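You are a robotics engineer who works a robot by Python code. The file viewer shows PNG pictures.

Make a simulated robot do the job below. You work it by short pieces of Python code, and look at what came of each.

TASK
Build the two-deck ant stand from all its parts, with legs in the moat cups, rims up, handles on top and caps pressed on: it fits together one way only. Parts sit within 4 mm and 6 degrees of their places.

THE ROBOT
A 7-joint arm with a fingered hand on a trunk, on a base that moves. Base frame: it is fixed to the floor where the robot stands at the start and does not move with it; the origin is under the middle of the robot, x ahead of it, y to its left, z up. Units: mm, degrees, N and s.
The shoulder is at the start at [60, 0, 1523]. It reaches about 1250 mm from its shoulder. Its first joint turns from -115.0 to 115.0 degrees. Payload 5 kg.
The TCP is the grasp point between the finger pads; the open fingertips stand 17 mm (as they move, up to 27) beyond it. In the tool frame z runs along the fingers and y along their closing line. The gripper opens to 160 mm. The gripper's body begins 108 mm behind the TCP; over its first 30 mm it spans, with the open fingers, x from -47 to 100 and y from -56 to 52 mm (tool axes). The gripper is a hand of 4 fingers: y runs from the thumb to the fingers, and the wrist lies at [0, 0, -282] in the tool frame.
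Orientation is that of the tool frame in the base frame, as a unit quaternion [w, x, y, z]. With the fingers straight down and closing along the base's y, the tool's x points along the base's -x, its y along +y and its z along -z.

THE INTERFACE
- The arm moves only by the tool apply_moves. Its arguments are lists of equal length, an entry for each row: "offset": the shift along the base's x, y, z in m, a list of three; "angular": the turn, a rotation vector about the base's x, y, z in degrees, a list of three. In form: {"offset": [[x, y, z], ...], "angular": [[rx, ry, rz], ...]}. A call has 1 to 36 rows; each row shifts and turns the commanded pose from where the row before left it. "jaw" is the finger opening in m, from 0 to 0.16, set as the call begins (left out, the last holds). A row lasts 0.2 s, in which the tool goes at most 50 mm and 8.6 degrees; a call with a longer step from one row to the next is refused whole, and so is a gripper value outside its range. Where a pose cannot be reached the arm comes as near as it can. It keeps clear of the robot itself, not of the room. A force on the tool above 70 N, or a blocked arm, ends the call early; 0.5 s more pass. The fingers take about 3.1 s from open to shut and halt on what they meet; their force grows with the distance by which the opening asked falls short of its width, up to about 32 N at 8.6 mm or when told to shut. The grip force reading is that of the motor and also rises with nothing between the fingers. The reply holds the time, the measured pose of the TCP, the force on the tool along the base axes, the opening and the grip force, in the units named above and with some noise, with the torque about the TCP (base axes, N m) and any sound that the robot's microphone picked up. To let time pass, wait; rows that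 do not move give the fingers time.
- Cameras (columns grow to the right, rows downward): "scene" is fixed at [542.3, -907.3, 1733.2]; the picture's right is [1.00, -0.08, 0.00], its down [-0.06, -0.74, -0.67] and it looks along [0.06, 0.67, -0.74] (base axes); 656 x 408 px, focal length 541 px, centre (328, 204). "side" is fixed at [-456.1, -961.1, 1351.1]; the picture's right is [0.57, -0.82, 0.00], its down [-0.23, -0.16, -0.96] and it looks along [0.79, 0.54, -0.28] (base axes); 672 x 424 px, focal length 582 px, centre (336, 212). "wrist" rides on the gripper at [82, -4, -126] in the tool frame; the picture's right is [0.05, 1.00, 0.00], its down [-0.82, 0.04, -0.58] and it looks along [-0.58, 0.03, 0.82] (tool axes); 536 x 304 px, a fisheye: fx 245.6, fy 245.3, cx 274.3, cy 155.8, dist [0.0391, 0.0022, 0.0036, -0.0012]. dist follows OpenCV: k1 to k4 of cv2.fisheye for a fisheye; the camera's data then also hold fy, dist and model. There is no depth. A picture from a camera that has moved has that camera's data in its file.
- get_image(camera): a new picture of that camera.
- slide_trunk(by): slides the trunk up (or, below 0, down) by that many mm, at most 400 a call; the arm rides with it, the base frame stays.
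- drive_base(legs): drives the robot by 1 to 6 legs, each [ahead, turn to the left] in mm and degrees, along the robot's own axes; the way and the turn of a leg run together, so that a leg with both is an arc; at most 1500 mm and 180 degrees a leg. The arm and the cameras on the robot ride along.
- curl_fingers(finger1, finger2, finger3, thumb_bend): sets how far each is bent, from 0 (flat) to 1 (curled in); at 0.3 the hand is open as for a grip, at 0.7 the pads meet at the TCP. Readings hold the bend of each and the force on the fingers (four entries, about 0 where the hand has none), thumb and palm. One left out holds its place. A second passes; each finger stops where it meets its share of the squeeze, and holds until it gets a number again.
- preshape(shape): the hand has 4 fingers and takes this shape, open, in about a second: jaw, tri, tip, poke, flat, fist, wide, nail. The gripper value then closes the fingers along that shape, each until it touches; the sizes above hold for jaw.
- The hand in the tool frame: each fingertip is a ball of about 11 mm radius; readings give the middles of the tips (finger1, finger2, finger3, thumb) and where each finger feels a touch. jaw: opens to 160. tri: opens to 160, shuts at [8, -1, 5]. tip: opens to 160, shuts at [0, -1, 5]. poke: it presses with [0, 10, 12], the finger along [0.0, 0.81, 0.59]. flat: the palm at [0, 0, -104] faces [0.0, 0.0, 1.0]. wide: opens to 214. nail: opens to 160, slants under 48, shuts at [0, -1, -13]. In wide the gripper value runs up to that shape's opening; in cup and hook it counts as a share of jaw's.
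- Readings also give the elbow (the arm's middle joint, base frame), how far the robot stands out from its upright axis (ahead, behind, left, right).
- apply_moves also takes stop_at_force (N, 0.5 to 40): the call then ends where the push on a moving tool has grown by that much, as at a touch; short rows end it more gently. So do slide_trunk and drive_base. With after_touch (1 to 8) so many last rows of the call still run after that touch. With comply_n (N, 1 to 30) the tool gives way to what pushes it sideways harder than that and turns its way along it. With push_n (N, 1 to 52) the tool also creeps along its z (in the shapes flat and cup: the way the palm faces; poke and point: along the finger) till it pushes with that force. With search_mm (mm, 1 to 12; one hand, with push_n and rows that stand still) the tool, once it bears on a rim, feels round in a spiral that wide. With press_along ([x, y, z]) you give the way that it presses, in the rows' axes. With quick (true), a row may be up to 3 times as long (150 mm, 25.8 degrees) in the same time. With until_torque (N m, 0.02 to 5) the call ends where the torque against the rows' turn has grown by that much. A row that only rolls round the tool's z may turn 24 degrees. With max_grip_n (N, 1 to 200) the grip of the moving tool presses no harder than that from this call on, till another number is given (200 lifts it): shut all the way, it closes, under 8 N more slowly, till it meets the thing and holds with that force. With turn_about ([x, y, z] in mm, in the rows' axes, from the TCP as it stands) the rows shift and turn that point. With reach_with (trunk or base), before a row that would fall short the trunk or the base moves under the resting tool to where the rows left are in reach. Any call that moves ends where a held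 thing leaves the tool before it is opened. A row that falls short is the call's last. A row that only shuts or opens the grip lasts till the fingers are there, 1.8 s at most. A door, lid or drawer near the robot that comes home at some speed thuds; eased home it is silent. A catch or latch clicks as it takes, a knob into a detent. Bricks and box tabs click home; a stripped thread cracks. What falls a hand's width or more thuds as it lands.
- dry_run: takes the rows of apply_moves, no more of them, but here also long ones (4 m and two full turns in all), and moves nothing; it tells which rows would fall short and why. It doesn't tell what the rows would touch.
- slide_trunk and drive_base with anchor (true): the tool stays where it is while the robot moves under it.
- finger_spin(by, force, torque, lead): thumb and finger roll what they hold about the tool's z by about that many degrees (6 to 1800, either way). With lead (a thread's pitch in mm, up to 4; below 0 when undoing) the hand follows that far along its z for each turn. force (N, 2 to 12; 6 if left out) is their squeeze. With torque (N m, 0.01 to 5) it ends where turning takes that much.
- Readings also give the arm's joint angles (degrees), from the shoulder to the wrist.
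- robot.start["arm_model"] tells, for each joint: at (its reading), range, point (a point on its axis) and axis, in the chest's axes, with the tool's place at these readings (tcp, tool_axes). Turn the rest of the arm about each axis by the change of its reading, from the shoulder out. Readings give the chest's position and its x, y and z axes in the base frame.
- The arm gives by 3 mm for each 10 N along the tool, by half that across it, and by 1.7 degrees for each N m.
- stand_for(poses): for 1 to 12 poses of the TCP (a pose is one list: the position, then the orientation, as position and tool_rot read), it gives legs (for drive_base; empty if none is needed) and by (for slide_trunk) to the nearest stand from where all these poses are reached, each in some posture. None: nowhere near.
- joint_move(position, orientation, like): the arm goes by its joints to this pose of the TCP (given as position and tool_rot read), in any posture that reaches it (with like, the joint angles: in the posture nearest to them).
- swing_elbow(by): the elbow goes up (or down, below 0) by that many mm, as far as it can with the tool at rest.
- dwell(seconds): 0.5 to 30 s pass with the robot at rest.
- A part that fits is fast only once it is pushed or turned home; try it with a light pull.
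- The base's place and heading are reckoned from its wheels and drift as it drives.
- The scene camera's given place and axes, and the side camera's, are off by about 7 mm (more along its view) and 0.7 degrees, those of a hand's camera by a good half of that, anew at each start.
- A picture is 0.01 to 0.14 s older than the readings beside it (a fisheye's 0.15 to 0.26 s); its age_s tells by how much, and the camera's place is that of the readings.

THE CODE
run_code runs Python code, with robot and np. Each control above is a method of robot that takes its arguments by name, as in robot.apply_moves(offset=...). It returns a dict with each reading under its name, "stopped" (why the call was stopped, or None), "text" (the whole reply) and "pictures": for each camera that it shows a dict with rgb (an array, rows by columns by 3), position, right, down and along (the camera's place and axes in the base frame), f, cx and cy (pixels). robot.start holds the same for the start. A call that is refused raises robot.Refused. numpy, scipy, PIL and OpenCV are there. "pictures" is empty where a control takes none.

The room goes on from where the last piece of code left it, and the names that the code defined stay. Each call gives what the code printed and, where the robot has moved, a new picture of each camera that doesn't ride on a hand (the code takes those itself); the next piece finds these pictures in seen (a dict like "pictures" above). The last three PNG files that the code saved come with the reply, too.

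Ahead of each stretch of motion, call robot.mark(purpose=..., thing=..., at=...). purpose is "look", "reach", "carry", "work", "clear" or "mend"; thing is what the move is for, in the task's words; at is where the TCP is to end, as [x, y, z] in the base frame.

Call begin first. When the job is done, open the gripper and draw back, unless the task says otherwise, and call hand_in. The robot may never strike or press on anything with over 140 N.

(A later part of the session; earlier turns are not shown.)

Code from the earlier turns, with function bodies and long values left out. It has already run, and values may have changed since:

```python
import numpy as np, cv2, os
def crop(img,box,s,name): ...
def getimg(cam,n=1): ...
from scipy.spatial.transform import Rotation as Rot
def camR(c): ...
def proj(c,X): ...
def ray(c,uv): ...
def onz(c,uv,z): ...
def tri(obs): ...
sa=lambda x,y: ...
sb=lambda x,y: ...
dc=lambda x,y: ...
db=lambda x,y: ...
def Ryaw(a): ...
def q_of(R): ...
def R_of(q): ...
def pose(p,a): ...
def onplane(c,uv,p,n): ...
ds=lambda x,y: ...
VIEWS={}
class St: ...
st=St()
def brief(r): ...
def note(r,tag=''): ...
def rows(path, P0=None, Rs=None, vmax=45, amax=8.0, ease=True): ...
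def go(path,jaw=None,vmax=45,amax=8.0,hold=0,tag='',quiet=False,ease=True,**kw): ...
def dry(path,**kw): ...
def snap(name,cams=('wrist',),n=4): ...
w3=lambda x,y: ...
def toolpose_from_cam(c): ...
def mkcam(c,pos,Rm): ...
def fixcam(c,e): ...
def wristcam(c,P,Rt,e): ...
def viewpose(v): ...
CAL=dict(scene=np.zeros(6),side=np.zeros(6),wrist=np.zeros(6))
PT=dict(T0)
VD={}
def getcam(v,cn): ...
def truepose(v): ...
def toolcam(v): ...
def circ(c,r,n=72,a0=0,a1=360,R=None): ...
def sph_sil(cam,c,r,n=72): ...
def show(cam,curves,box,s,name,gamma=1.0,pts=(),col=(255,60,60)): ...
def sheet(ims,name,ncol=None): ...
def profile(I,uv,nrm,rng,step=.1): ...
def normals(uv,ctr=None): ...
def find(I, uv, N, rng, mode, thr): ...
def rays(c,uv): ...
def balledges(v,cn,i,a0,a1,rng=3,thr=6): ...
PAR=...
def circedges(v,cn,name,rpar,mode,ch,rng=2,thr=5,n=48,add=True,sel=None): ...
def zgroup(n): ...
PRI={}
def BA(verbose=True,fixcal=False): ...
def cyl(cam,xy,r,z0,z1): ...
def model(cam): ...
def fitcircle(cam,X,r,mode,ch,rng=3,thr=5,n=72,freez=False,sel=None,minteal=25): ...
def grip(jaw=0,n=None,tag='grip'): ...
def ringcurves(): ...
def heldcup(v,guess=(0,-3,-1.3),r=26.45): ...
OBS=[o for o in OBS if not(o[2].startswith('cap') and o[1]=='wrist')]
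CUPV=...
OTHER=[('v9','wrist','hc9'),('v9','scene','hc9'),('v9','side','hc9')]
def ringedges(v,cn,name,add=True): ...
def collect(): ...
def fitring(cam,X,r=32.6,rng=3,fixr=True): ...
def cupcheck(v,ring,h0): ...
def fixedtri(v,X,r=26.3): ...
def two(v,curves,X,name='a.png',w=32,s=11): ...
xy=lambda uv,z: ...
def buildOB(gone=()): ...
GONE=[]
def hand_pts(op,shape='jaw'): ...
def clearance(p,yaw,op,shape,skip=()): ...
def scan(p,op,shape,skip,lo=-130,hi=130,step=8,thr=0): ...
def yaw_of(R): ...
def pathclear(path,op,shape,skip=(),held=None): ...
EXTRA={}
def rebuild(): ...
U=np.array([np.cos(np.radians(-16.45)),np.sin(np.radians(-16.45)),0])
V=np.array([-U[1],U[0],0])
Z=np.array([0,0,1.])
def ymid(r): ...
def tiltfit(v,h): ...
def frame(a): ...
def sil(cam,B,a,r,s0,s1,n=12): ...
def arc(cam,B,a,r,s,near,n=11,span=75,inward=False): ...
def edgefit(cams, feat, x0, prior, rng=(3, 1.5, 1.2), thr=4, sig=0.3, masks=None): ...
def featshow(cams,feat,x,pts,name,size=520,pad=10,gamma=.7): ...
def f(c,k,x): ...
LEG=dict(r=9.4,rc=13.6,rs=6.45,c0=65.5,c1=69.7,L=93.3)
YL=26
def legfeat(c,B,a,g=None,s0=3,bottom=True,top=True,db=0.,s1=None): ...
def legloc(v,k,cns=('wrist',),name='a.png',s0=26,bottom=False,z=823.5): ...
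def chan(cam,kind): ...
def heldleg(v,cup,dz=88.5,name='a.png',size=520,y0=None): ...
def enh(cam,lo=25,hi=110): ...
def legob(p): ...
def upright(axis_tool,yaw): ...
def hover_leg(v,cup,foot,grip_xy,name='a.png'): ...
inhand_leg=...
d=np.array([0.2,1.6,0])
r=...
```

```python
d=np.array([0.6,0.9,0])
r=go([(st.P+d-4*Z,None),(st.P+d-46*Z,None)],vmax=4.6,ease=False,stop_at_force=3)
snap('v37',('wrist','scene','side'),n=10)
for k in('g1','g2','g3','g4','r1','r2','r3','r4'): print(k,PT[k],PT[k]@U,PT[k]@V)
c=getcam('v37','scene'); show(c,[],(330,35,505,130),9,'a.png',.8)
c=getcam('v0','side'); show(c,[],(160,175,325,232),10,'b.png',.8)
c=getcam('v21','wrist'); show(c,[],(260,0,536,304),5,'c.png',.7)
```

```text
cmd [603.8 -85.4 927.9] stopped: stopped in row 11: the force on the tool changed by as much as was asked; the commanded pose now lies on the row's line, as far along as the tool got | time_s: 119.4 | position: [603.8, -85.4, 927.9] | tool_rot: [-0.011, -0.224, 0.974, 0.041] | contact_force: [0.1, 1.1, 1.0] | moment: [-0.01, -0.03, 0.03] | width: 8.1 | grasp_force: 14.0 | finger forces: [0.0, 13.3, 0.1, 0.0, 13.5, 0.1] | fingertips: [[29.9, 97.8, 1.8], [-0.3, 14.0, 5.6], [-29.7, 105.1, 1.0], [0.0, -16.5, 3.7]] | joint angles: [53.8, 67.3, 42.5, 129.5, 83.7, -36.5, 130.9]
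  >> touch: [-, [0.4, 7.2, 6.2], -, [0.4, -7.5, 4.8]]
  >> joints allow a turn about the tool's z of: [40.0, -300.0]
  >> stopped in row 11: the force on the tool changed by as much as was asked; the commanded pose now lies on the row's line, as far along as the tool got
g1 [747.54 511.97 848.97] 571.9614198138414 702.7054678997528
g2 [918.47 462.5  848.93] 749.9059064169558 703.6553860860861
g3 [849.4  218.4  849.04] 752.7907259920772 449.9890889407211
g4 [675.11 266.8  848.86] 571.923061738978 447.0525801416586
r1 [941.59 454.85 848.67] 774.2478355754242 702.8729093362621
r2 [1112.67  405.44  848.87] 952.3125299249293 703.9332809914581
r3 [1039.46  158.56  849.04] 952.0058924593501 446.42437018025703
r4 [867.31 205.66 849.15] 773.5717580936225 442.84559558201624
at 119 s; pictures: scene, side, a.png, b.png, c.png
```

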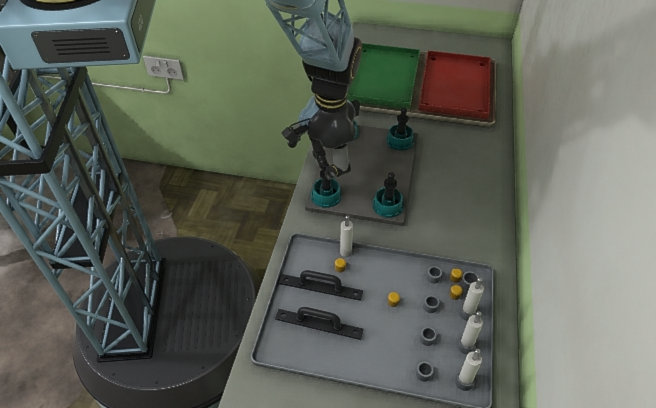

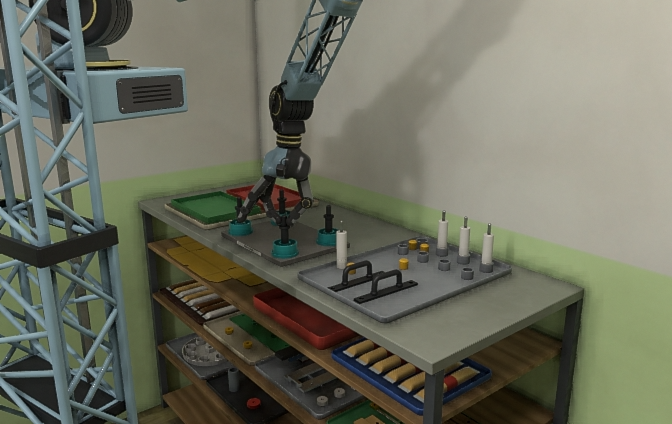

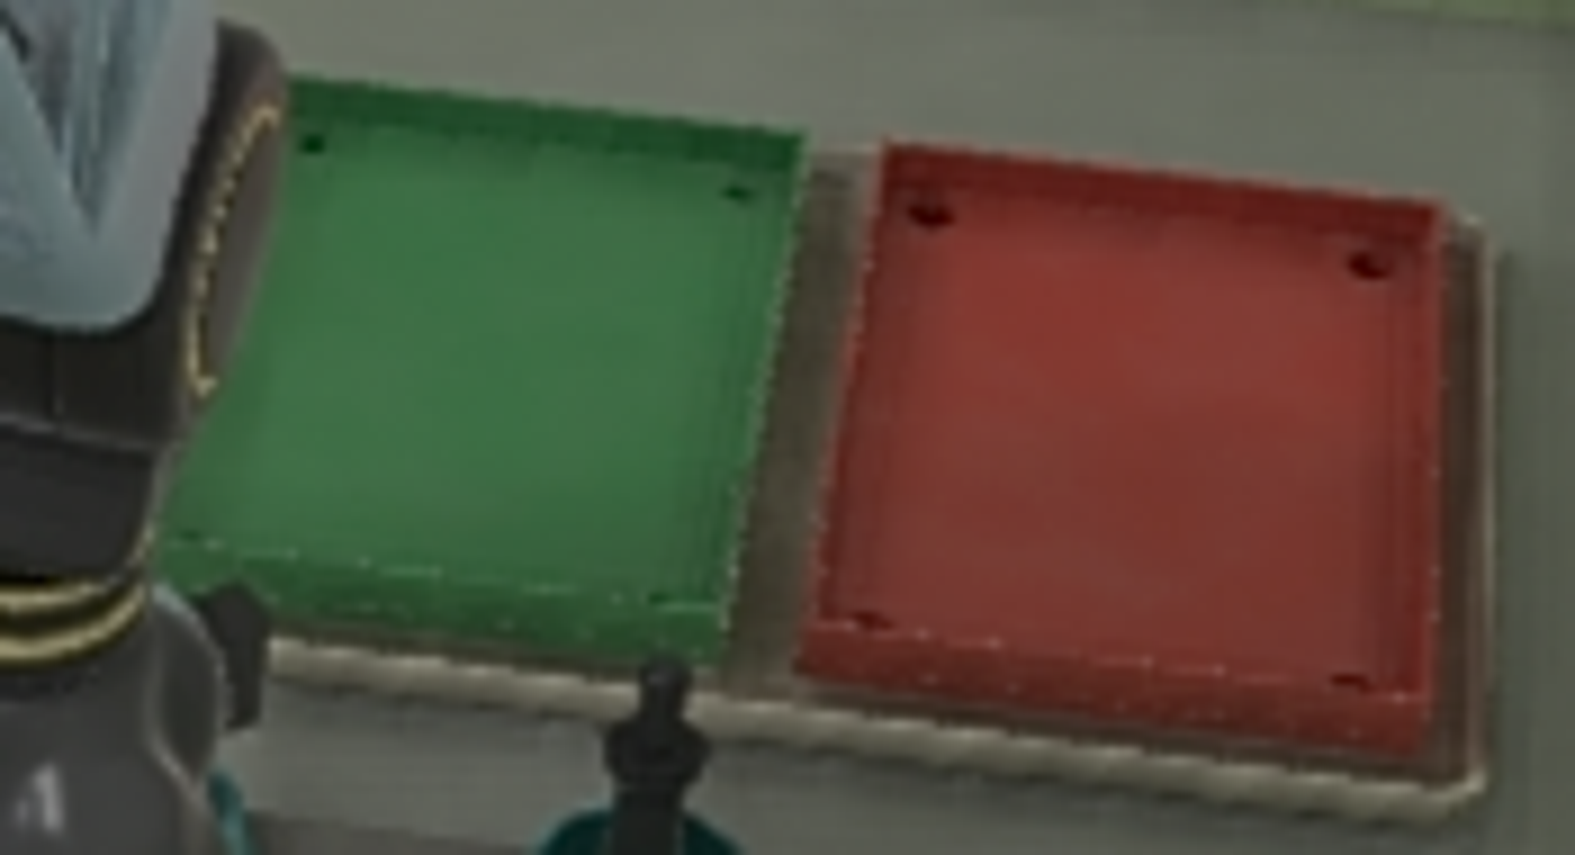

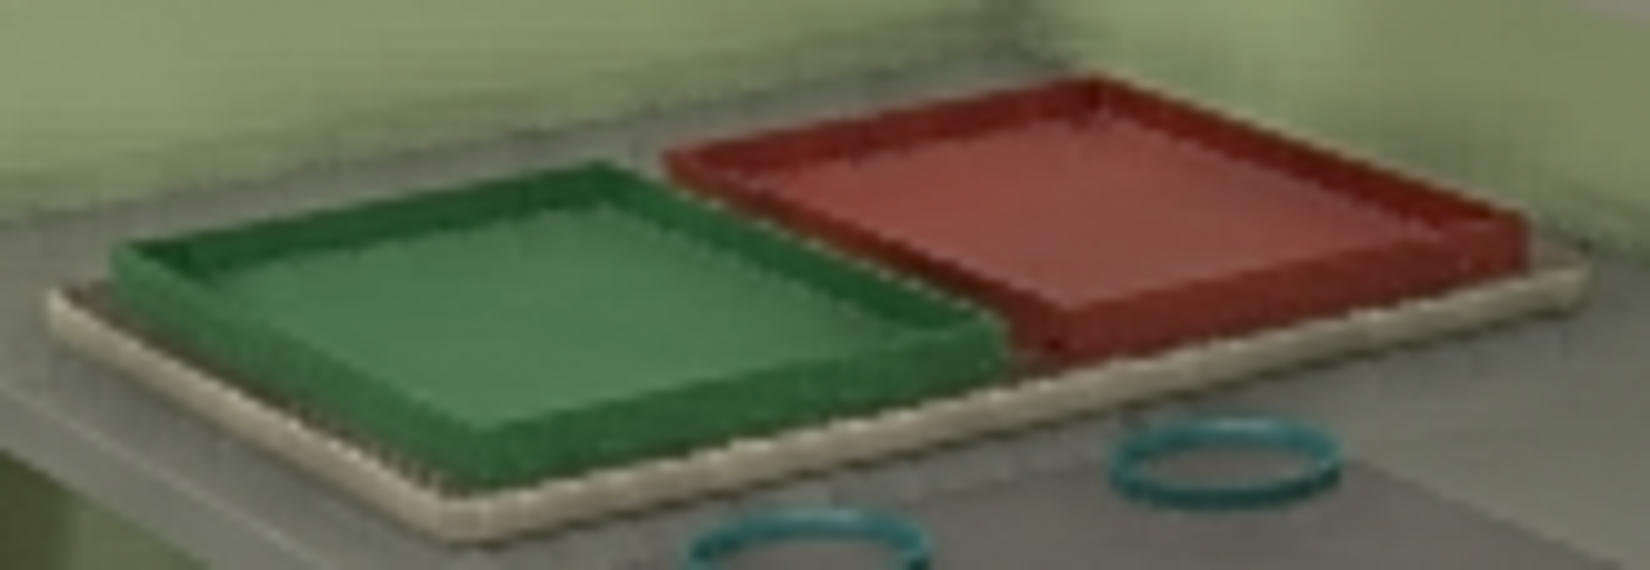

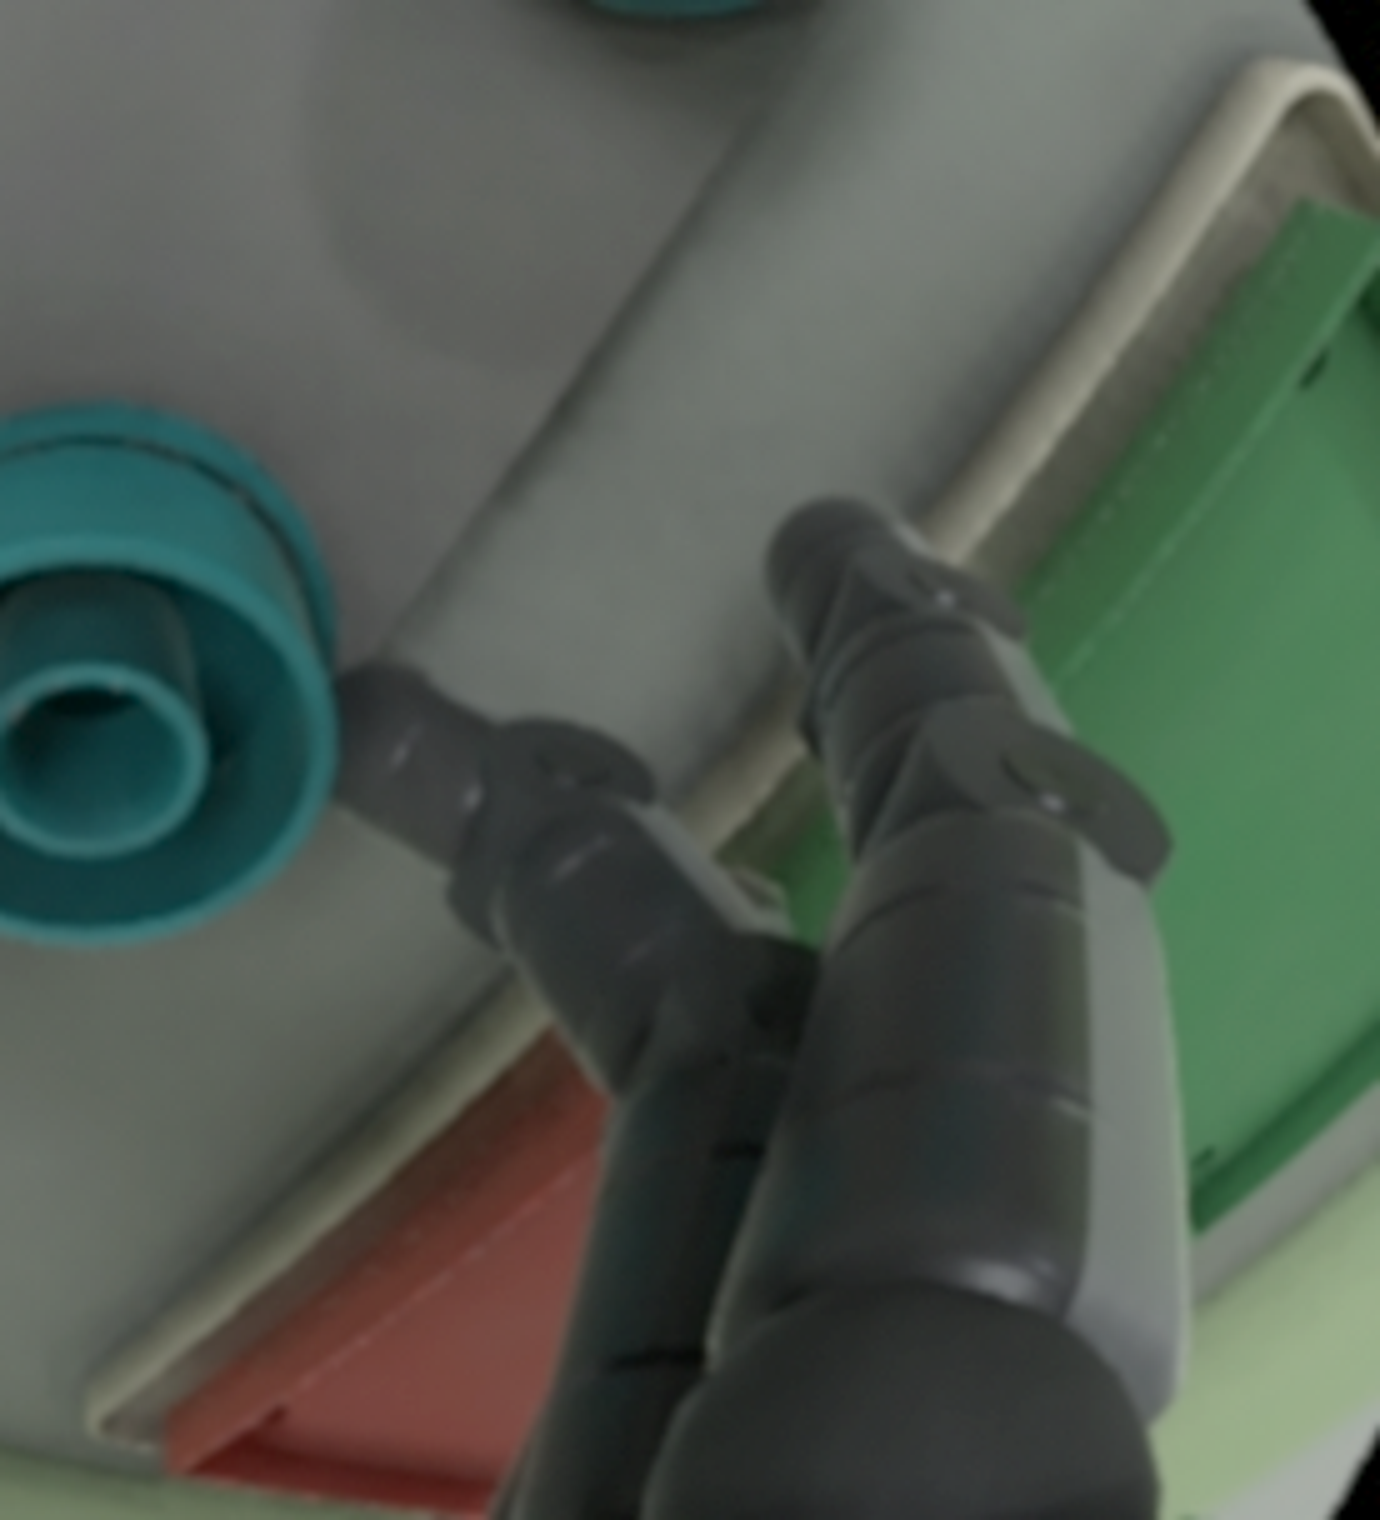

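```python
def Rz(a): return Rot.from_euler('z',a,degrees=True)
def line(a,b,n=14,m=.06): return np.array(a)+np.outer(np.linspace(m,1-m,n),np.array(b)-np.array(a))
def deckfeat(c,O,R,W,L,H,ch,n=14):
    # O: middle of the underside; outline of the box as seen from c
    cor=[np.array([sx*W/2,sy*L/2,0]) for sx,sy in[(-1,-1),(1,-1),(1,1),(-1,1)]]; F=[]; cl=R.inv().apply(c['position']-O)
    for i in range(4):
        a,b=cor[i],cor[(i+1)%4]; nrm=frame(np.cross(b-a,[0,0,1])); facing=(cl-a)@nrm>0
        z=np.array([0,0,0 if facing else H]); o=nrm*.3+[0,0,-1] if facing else nrm+[0,0,.3]
        F.append((O+R.apply(line(a+z,b+z,n)),np.tile(R.apply(o),(n,1)),ch,-1))
    return F
DK={}
for d,ch,wv in [('r','red',['v20','v21','v25']),('g','green',['v13','v20','v25'])]:
    cams={('v0','scene'):getcam('v0','scene'),('v0','side'):getcam('v0','side')}
    m=np.mean([PT[d+i] for i in '1234'],0)
    def f(c,k,x):
        F=deckfeat(c,np.array([x[0],x[1],823.5]),Rz(x[2]),x[3],x[4],x[5],ch)
        return F if k[1]=='scene' else F[1:3]
    x,sd,pts,e=edgefit(cams,f,[m[0],m[1],-16.4,180,260,25.5],[5,5,2,3,3,2],rng=(3,2,1.5),thr=3); DK[d]=x
    print(d,x,sd,e,'u,v',x[:2]@U[:2],x[:2]@V[:2]); featshow(cams,f,x,pts,'ab'[d=='g']+'.png',size=750,pad=12)
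cs=getcam('v37','scene')
for uv in[(1490,300),(1489,500),(1485,740),(1470,500)]:
    X=onz(cs,(330+uv[0]/9,35+uv[1]/9),834); print(X@U,X@V)
cs=getcam('v0','scene')
for uv in[sb(322,130),sb(275,265),sb(235,395)]:
    X=onz(cs,uv,834); print(X@U,X@V)
for uv in[(1281/2.5,97/2.5),(1290/2.5,400/2.5)]:
    X=onz(cs,uv,821); print('bench back',X@U,X@V)
```

```text
r [990.71 310.19 -16.45 180.65 250.5   26.37] [0.37 0.64 0.2  0.57 1.37 0.55] 0.07756484863448766 u,v 862.3192367323447 578.0444980305364
g [796.35 366.26 -16.51 179.46 246.67  28.17] [0.32 0.65 0.21 0.58 1.35 0.51] 0.05637357708902975 u,v 660.033270375886 576.7748111515779
970.0066165314049 674.5477016636559
970.3199060078657 567.4642180302154
969.87410662242 450.9254037493361
964.6948249743059 566.3078456703142
554.8043578574652 708.1213336129399
553.1896626936455 565.7169520660159
554.5673788637857 443.6906991706872
bench back 1022.7221392498101 866.4162789762611
bench back 1023.4059673975249 312.3374620760239
at 119 s; pictures: a.png, b.png
```

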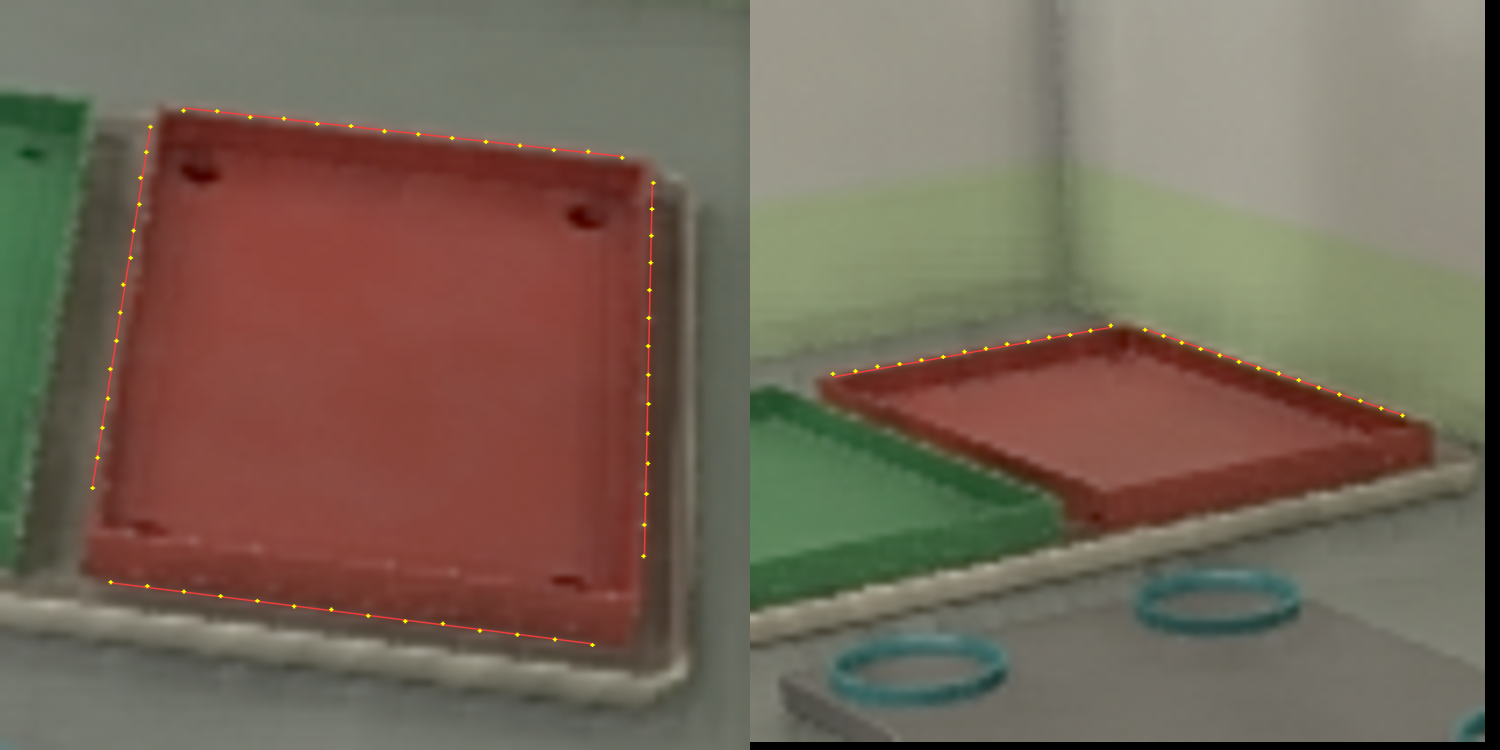

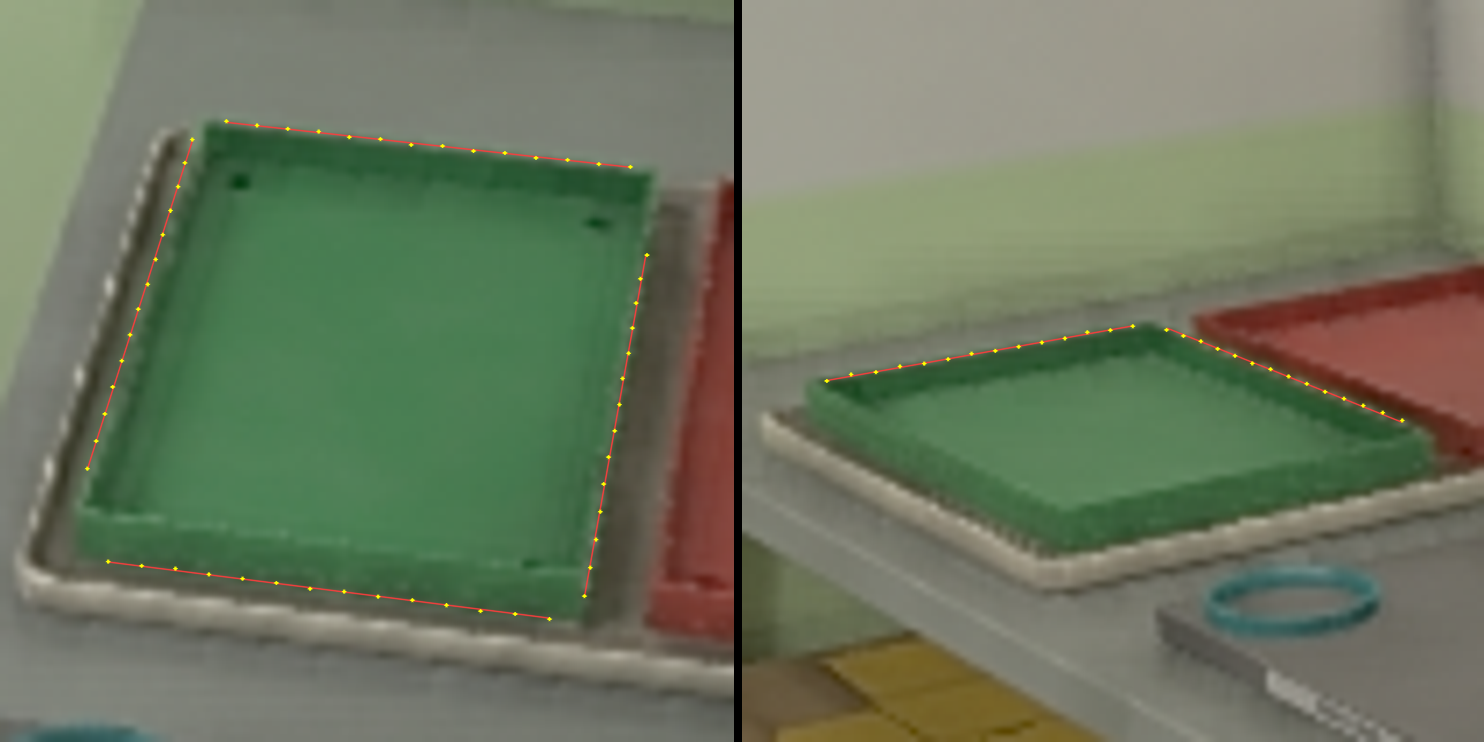

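```python
EXTRA['LEGNR']=legob(PT['CUPNR']); rebuild()
YD=73.55; cR=np.array([990.7+1.5,310.2+1.0]); q=st.P.copy()
path=[((*q[:2],965),None),((q[0]+25,q[1]+25,990),None),((cR[0]-25,cR[1]-25,985),Ryaw(YD)),((*cR,950),None)]
r=dry(path+[((*cR,843),None),((*cR,1000),None),((700,0,1000),None)])
if 'every row is in reach' in r['text']:
    robot.mark(purpose='clear',thing='leg',at=[float(q[0]),float(q[1]),965])
    r=grip(36)
    robot.mark(purpose='reach',thing='lower deck',at=[float(cR[0]),float(cR[1]),845])
    r=go(path[:1],vmax=25,quiet=True)
    r=go(path[1:],jaw=160,hold=0)
    r=robot.preshape(shape='wide'); note(r); brief(r); print(r['bend'])
    snap('v38',('wrist','scene','side'),n=10)
    show(getcam('v38','wrist'),[],(0,0,536,304),3,'a.png',.8)
    c=getcam('v38','side'); show(c,[],(200,90,370,270),7,'b.png',.7)
    c=getcam('v38','scene'); show(c,[],(290,0,540,230),5,'c.png',.7)
```

```text
31 rows: every row is in reach
fingertips at the last pose, as now bent (base frame): [[598.0, 0.0, 997.0], [687.0, 5.0, 994.0], [608.0, 60.0, 999.0], [716.0, -4.0, 996.0]]
stopped: None | time_s: 121.1 | position: [603.8, -85.5, 927.8] | tool_rot: [-0.011, -0.224, 0.974, 0.041] | contact_force: [0.2, 0.1, 0.2] | moment: [0.0, -0.01, 0.0] | width: 35.8 | grasp_force: 0.1 | finger forces: [0.0, 0.0, 0.0, 0.1, 0.0, 0.1] | fingertips: [[29.6, 124.2, -13.8], [-0.6, 28.5, 6.4], [-29.9, 124.3, -13.4], [0.3, -31.2, 3.7]] | joint angles: [53.8, 67.3, 42.5, 129.5, 83.7, -36.5, 130.9]
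  >> mean force: [0.08, -0.4, 0.38]
  >> joints allow a turn about the tool's z of: [40.0, -300.0]
cmd [992.2 311.2 950. ] stopped: None | time_s: 125.5 | position: [991.7, 312.3, 950.8] | tool_rot: [0.0, -0.599, 0.8, 0.003] | contact_force: [-0.2, -0.4, -0.8] | moment: [0.02, 0.02, -0.01] | width: 160.2 | grasp_force: 0.1 | finger forces: [0.0, 0.1, 0.1, 0.1, 0.0, 0.0] | fingertips: [[30.1, 123.1, -12.7], [0.0, 91.5, 5.3], [-29.9, 124.8, -15.2], [-1.1, -92.5, 4.2]] | joint angles: [2.7, 87.7, 59.5, 56.5, 110.4, -66.2, 65.3]
  >> joints allow a turn about the tool's z of: [110.0, -240.0]
stopped: None | time_s: 126.4 | position: [991.6, 312.3, 950.6] | tool_rot: [0.001, -0.599, 0.8, 0.003] | contact_force: [0.4, 0.0, -0.2] | moment: [0.02, 0.01, -0.01] | width: 204.5 | grasp_force: 0.1 | finger forces: [0.1, 0.0, 0.0, 0.0, 0.0, 0.1] | fingertips: [[29.7, 114.8, -7.8], [-0.1, 117.3, -11.4], [-30.2, 118.9, -10.4], [-0.9, -118.6, -15.3]] | joint angles: [2.7, 87.6, 59.4, 56.7, 110.3, -66.0, 65.4]
[0.09, 0.09, 0.08, 0.0]
at 126 s; pictures: scene, side, a.png, b.png, c.png
```

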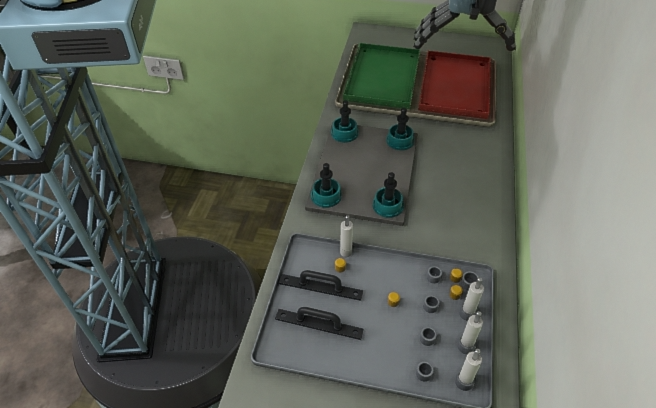

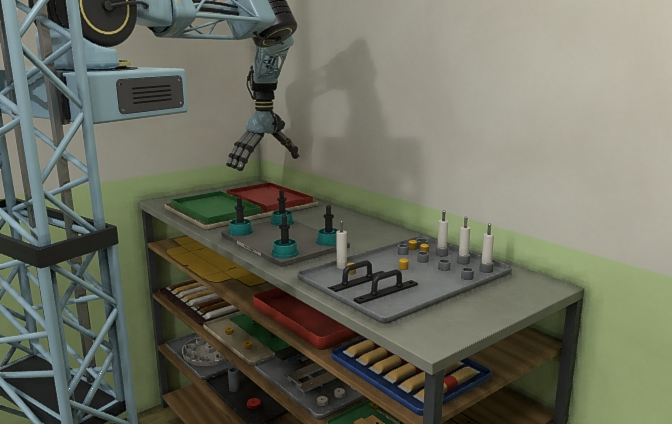

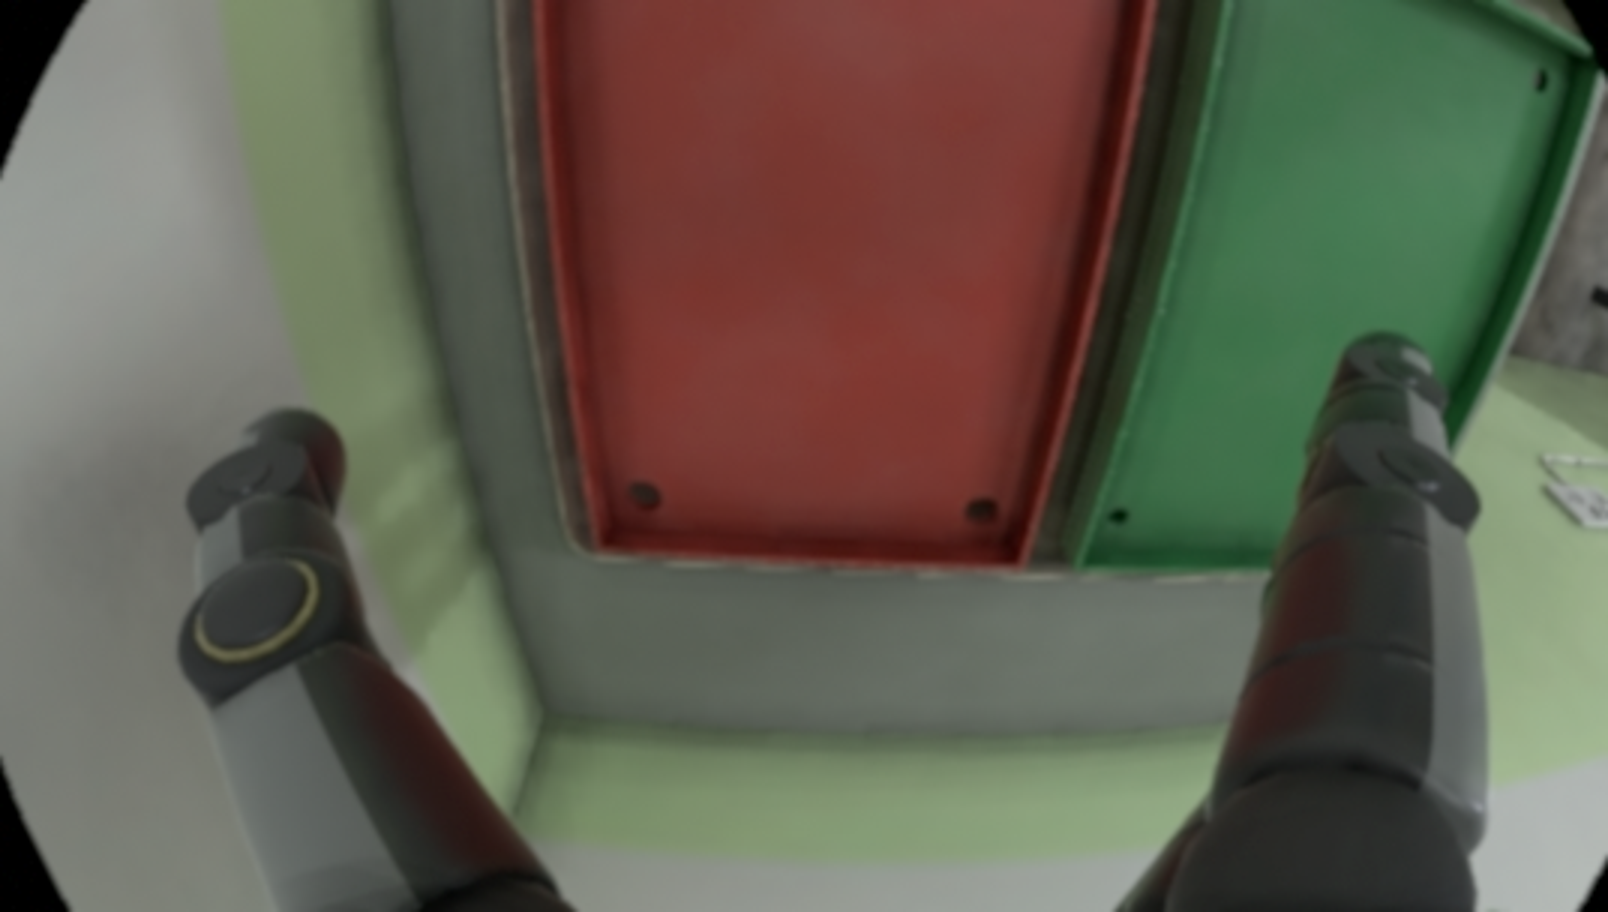

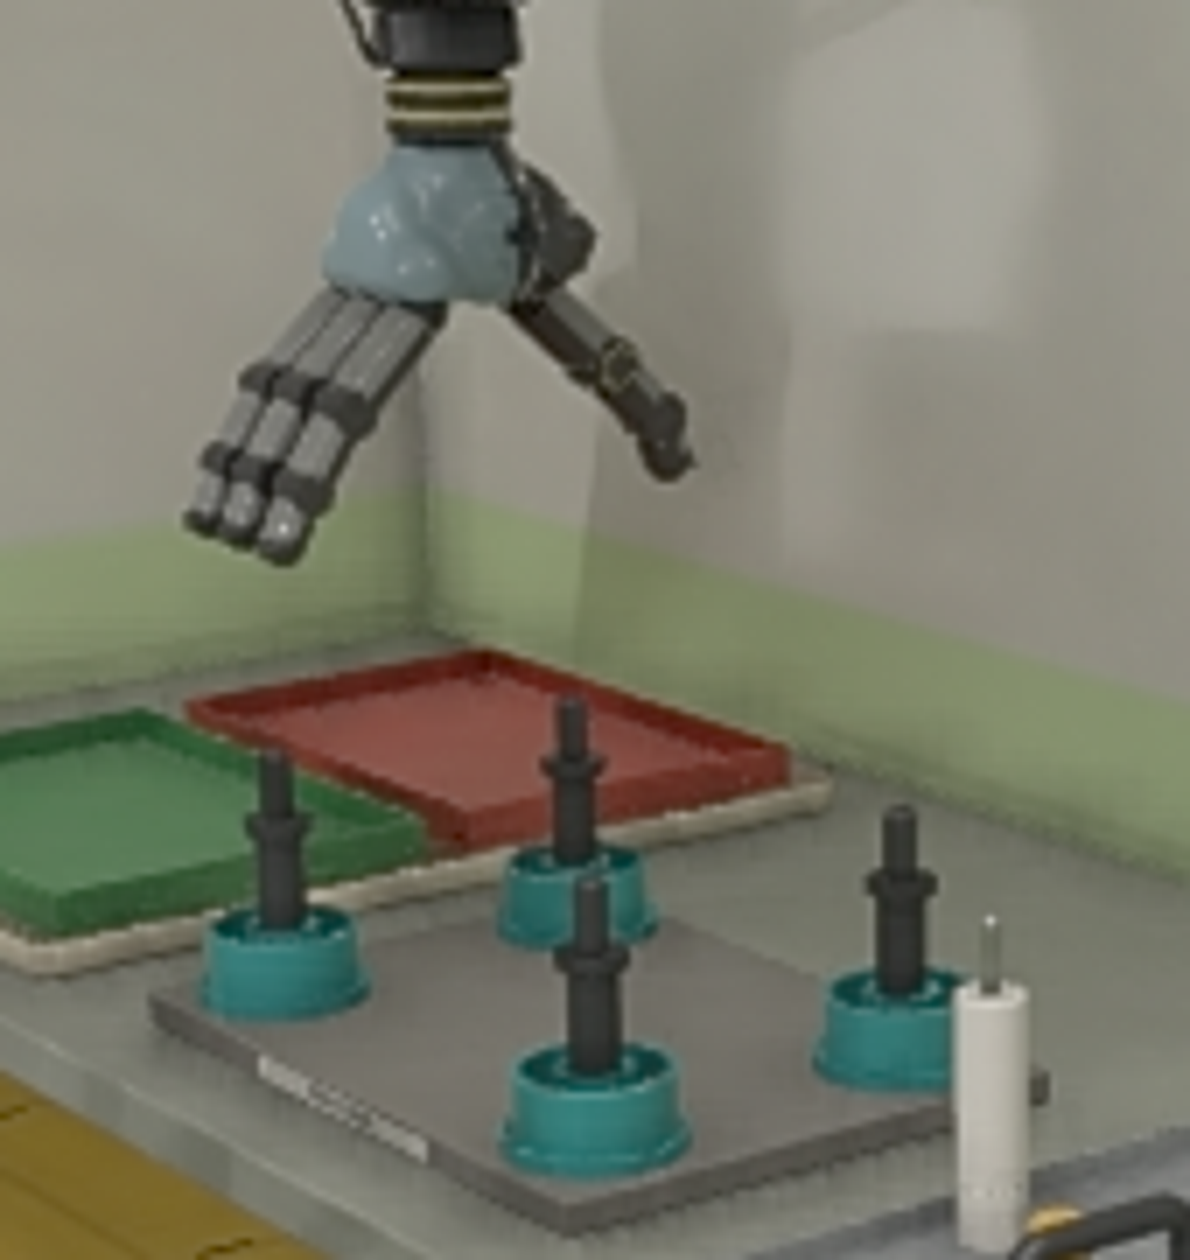

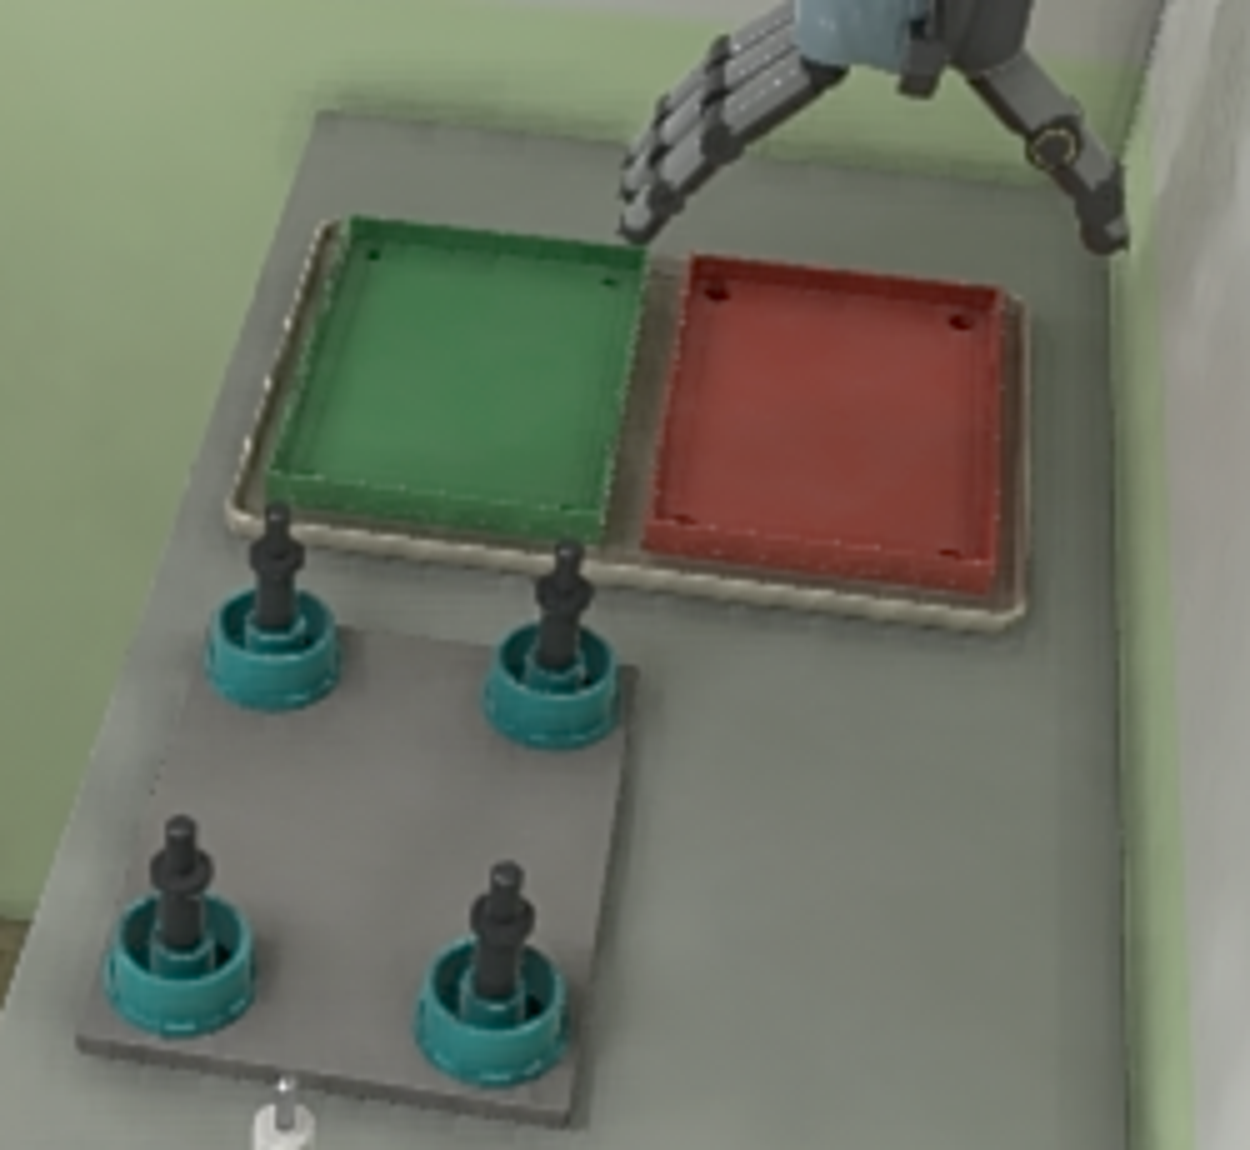

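```python
import copy
BK=copy.deepcopy((CAL,PT,PAR,VD))
for k in('NR','FR','NL','FL'): PT['CUP'+k]=np.array(PT['CUP'+k],float)
PAR['zcup2']=865.5
OTHER+=[('v26','wrist','CUPFL'),('v30','wrist','CUPNL'),('v33','wrist','CUPFR'),('v36','wrist','CUPNR'),('v37','wrist','CUPNR'),('v27','wrist','CUPFL'),
        ('v26','scene','CUPFL'),('v26','side','CUPFL'),('v26','scene','CUPNL'),('v26','side','CUPNL'),('v26','scene','CUPFR'),('v26','side','CUPFR'),('v26','scene','CUPNR'),('v26','side','CUPNR')]
CUPV+=[('v12','wrist','ABD'),('v15','wrist','BD'),('v19','wrist','D')]
def blob(cam,uv,ch,R=6,dark=True):
    I=chan(cam,ch); u,v=uv
    for it in range(4):
        yy,xx=np.mgrid[int(v)-R-2:int(v)+R+3,int(u)-R-2:int(u)+R+3]; d=np.hypot(xx+.5-u,yy+.5-v); A=np.stack([np.ones(d.size),xx.ravel()-u,yy.ravel()-v],1); ring=((d>R-1)&(d<R+1)).ravel()
        co=np.linalg.lstsq(A[ring],I[yy,xx].ravel()[ring],rcond=None)[0]; w=((A@co).reshape(d.shape)-I[yy,xx])*(1 if dark else -1); w=np.maximum(w-.25*w.max(),0)*(d<R)
        u,v=(w*(xx+.5)).sum()/w.sum(),(w*(yy+.5)).sum()/w.sum()
    return (u,v)
cw=getcam('v38','wrist'); cs=getcam('v38','scene')
HO={'rhF':(blob(cw,w3(645,495),'R',9),blob(cs,(290+961/5,322/5),'R',4)),'rhN':(blob(cw,w3(982,510),'R',9),blob(cs,(290+717/5,291/5),'R',4)),'ghF':(blob(cw,w3(1118,516),'G',6),blob(cs,(290+610/5,283/5),'G',3))}
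for k,(a,b) in HO.items():
    PT[k]=onz(cw,a,828); print(k,PT[k],onz(cs,b,828)); OBS+=[('v38','wrist',k,a,.5),('v38','scene',k,b,.4)]; PRI[(k,2)]=(827.5,1.5)
for it in range(2):
    collect(); D,sd=BA(it==1)
for k in PT:
    if k.startswith(('ring','CUP','rh','gh')): print(k,PT[k],sd[3].get(k))
R4=np.array([PT['ring'+k][:2] for k in('NR','FR','FL','NL')]); print([round(np.linalg.norm(R4[i]-R4[(i+1)%4]),2) for i in range(4)],np.linalg.norm(PT['rhF']-PT['rhN']))
```

```text
rhF [1092.13  397.34  828.  ] [1090.86  402.28  828.  ]
rhN [953.97 437.7  828.  ] [957.74 443.63 828.  ]
ghF [891.74 457.07 828.  ] [896.79 460.72 828.  ]
{'scene': (array([ 5.16,  0.13, -2.52, -0.18,  0.41,  0.31]), array([2.07, 1.1 , 2.2 , 0.09, 0.12, 0.06])), 'side': (array([ 4.32, -6.12,  0.1 , -0.15,  0.62,  0.01]), array([2.65, 1.59, 1.95, 0.06, 0.1 , 0.09])), 'wrist': (array([ 0.06, -0.57,  2.38,  0.46,  0.19,  0.03]), array([0.35, 0.41, 0.62, 0.07, 0.08, 0.07]))}
{'rf': 9.73, 'rt': 12.56, 'rcup': 26.52, 'rboss': 10.25, 'rring': 31.85, 'zcup': 852.33, 'zring': 838.17, 'zpost': 936.85, 'zleg': 916.64, 'zcap': 843.98, 'zdeck': 847.35, 'zcup2': 864.19}
{'v1': array([-1.52,  0.42, -0.16,  0.08, -0.04,  0.02]), 'v2': array([ 0.54, -0.08, -0.28, -0.04,  0.01, -0.06]), 'v3': array([ 0.34,  0.07,  0.64,  0.04, -0.05,  0.01]), 'v5': array([0.3 , 0.81, 0.61, 0.03, 0.01, 0.02]), 'v6': array([-0.09, -0.35, -0.29, -0.06,  0.04, -0.02]), 'v7': array([ 0.16, -0.28,  0.8 ,  0.07, -0.05, -0.01]), 'v9': array([ 0.28,  0.71, -0.51, -0.04,  0.03,  0.1 ]), 'v12': array([-0.17, -0.76, -0.44,  0.02,  0.01, -0.03]), 'v15': array([ 0.1 ,  0.21, -0.26,  0.03, -0.01, -0.01]), 'v19': array([ 0.3 , -0.18,  0.09,  0.  , -0.01,  0.  ]), 'v26': array([-0.29, -0.14, -0.12, -0.  ,  0.01, -0.  ]), 'v33': array([-0.39, -0.32, -0.19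, -0.01,  0.01,  0.  ]), 'v36': array([-0.19, -0.29, -0.13, -0.01,  0.01,  0.  ]), 'v37': array([-0.15,  0.41,  0.  ,  0.01,  0.  , -0.  ]), 'v38': array([ 0.73,  0.46, -0.08,  0.01, -0.03, -0.03]), 'v27': array([-0.48,  0.06, -0.19,  0.  ,  0.01, -0.  ]), 'v30': array([-0.06, -0.58, -0.14, -0.02,  0.  , -0.  ])}
ringNL [664.68 125.81 838.17] [0.63 0.99 0.92]
ringFL [798.72  85.98 838.1 ] [0.73 0.93 0.92]
ringNR [602.21 -84.56 838.25] [0.45 0.64 0.85]
ringFR [ 736.57 -124.56  838.16] [0.57 0.68 0.87]
CUPNR [603.   -84.33 864.28] [0.49 0.62 0.86]
CUPNL [665.5  126.33 864.13] [0.61 0.81 0.91]
CUPFR [ 735.9  -124.82  864.16] [0.56 0.71 0.92]
CUPFL [799.13  86.84 864.19] [0.58 0.64 0.91]
rhF [1092.22  397.15  828.37] [1.39 1.73 1.53]
rhN [955.61 436.46 829.6 ] [1.09 2.25 2.05]
ghF [894.37 455.03 830.01] [1.34 2.5  2.1 ]
[np.float64(140.19), np.float64(219.52), np.float64(139.83), np.float64(219.45)] 142.15678810343783
at 126 s; pictures: none, as the robot has not moved
```

```python
OBS=[o for o in OBS if o[2] not in HO]; PRI.clear()
collect(); D,sd=BA(True)
cw=getcam('v38','wrist')
def holefeat(c,X,r,R,ch,mode=1,n=17,a0=0,a1=360):
    Pp=circ(X,r,n,a0,a1,R=R); return (Pp,(Pp-X)/r,ch,mode)
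def f(c,k,x):
    O=np.array([x[0],x[1],x[7]]); R=Rz(x[2]); W,L=x[3],x[4]; F=[]
    for a,b,o in[((W/2,-95),(W/2,L/2),(1,0,0)),((-W/2,-95),(-W/2,L/2),(-1,0,0)),((-W/2,L/2),(W/2,L/2),(0,1,0))]:
        F.append((O+R.apply(line([*a,0],[*b,0],20)),np.tile(R.apply(o),(20,1)),'red',-1))
    for s in(1,-1): F.append(holefeat(c,O+R.apply([s*70,110,-x[5]]),x[6],R,'R'))
    return F
cams={('v38','wrist'):cw}
x,sd,pts,e=edgefit(cams,f,[992,311,-16.4,178,256,19,7.5,848],[5,5,2,4,4,4,2,3],rng=(4,2,1.5),thr=3); print(x,sd,e,'u,v',x[:2]@U[:2],x[:2]@V[:2])
show(cw,[q[0] for q in f(cw,0,x)],(180,130,390,200),8,'a.png',.7,pts[('v38','wrist')])
show(cw,[],(180,130,390,200),8,'b.png',.7)
for nm,uv,z in[('tray rim',(500,20),834),('tray rim',(520,200),834),('tray rim',(545,400),834),('red far',(533,20),848),('red far',(552,200),848),('red near',(1158,20),848),('red near',(1120,200),848),('green',(1226,20),848),('green',(1186,200),848),('green',(1134,400),848)]:
    print(nm,round(onz(cw,w3(*uv),z)@U,1))
```

```text
{'scene': (array([ 2.45, -1.34, -3.91, -0.05,  0.26,  0.27]), array([2.22, 1.17, 2.25, 0.1 , 0.13, 0.06])), 'side': (array([ 4.26, -6.9 , -1.01, -0.07,  0.57,  0.04]), array([2.65, 1.64, 1.99, 0.07, 0.1 , 0.09])), 'wrist': (array([ 0.38, -0.52,  1.9 ,  0.44,  0.11,  0.03]), array([0.36, 0.42, 0.62, 0.07, 0.08, 0.07]))}
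{'rf': 9.46, 'rt': 12.46, 'rcup': 26.51, 'rboss': 10.25, 'rring': 31.86, 'zcup': 853.06, 'zring': 839.25, 'zpost': 937.72, 'zleg': 917.46, 'zcap': 844.85, 'zdeck': 848.91, 'zcup2': 865.45}
{'v1': array([-1.85,  0.23, -0.22,  0.1 , -0.02,  0.01]), 'v2': array([ 0.45, -0.23, -0.3 , -0.04, -0.  , -0.07]), 'v3': array([ 0.27,  0.02,  0.64,  0.04, -0.06,  0.01]), 'v5': array([0.32, 0.92, 0.55, 0.03, 0.01, 0.02]), 'v6': array([-0.1 , -0.33, -0.31, -0.07,  0.03, -0.01]), 'v7': array([ 0.2 , -0.19,  0.78,  0.06, -0.05, -0.01]), 'v9': array([ 0.28,  0.77, -0.11, -0.01,  0.01,  0.1 ]), 'v12': array([-0.13, -0.66, -0.33,  0.01,  0.01, -0.03]), 'v15': array([ 0.1 ,  0.25, -0.11,  0.03, -0.01, -0.03]), 'v19': array([ 0.26, -0.19,  0.08,  0.  , -0.01,  0.  ]), 'v26': array([-0.15, -0.08, -0.06, -0.  ,  0.01, -0.  ]), 'v33': array([-0.29, -0.21, -0.13, -0.01,  0.01,  0.  ]), 'v36': array([-0.13, -0.3 , -0.11, -0.01,  0.01,  0.  ]), 'v37': array([-0.05,  0.45,  0.06,  0.01,  0.  , -0.  ]), 'v38': array([ 0.73,  0.46, -0.08,  0.01, -0.03, -0.03]), 'v27': array([-0.28,  0.17, -0.09,  0.  ,  0.01, -0.  ]), 'v30': array([ 0.17, -0.3 , -0.01, -0.01, -0.01, -0.  ])}
[991.14 307.11 -16.6  178.53 255.58  17.27   6.94 853.69] [0.19 0.63 0.07 2.32 5.13 2.76 0.18 2.84] 0.10095902120553553 u,v 863.6058097159224 575.2092260137123
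tray rim 971.7
tray rim 970.0
tray rim 971.3
red far 954.9
red far 953.0
red near 770.6
red near 772.2
green 748.0
green 748.9
green 748.2
at 126 s; pictures: a.png, b.png
```

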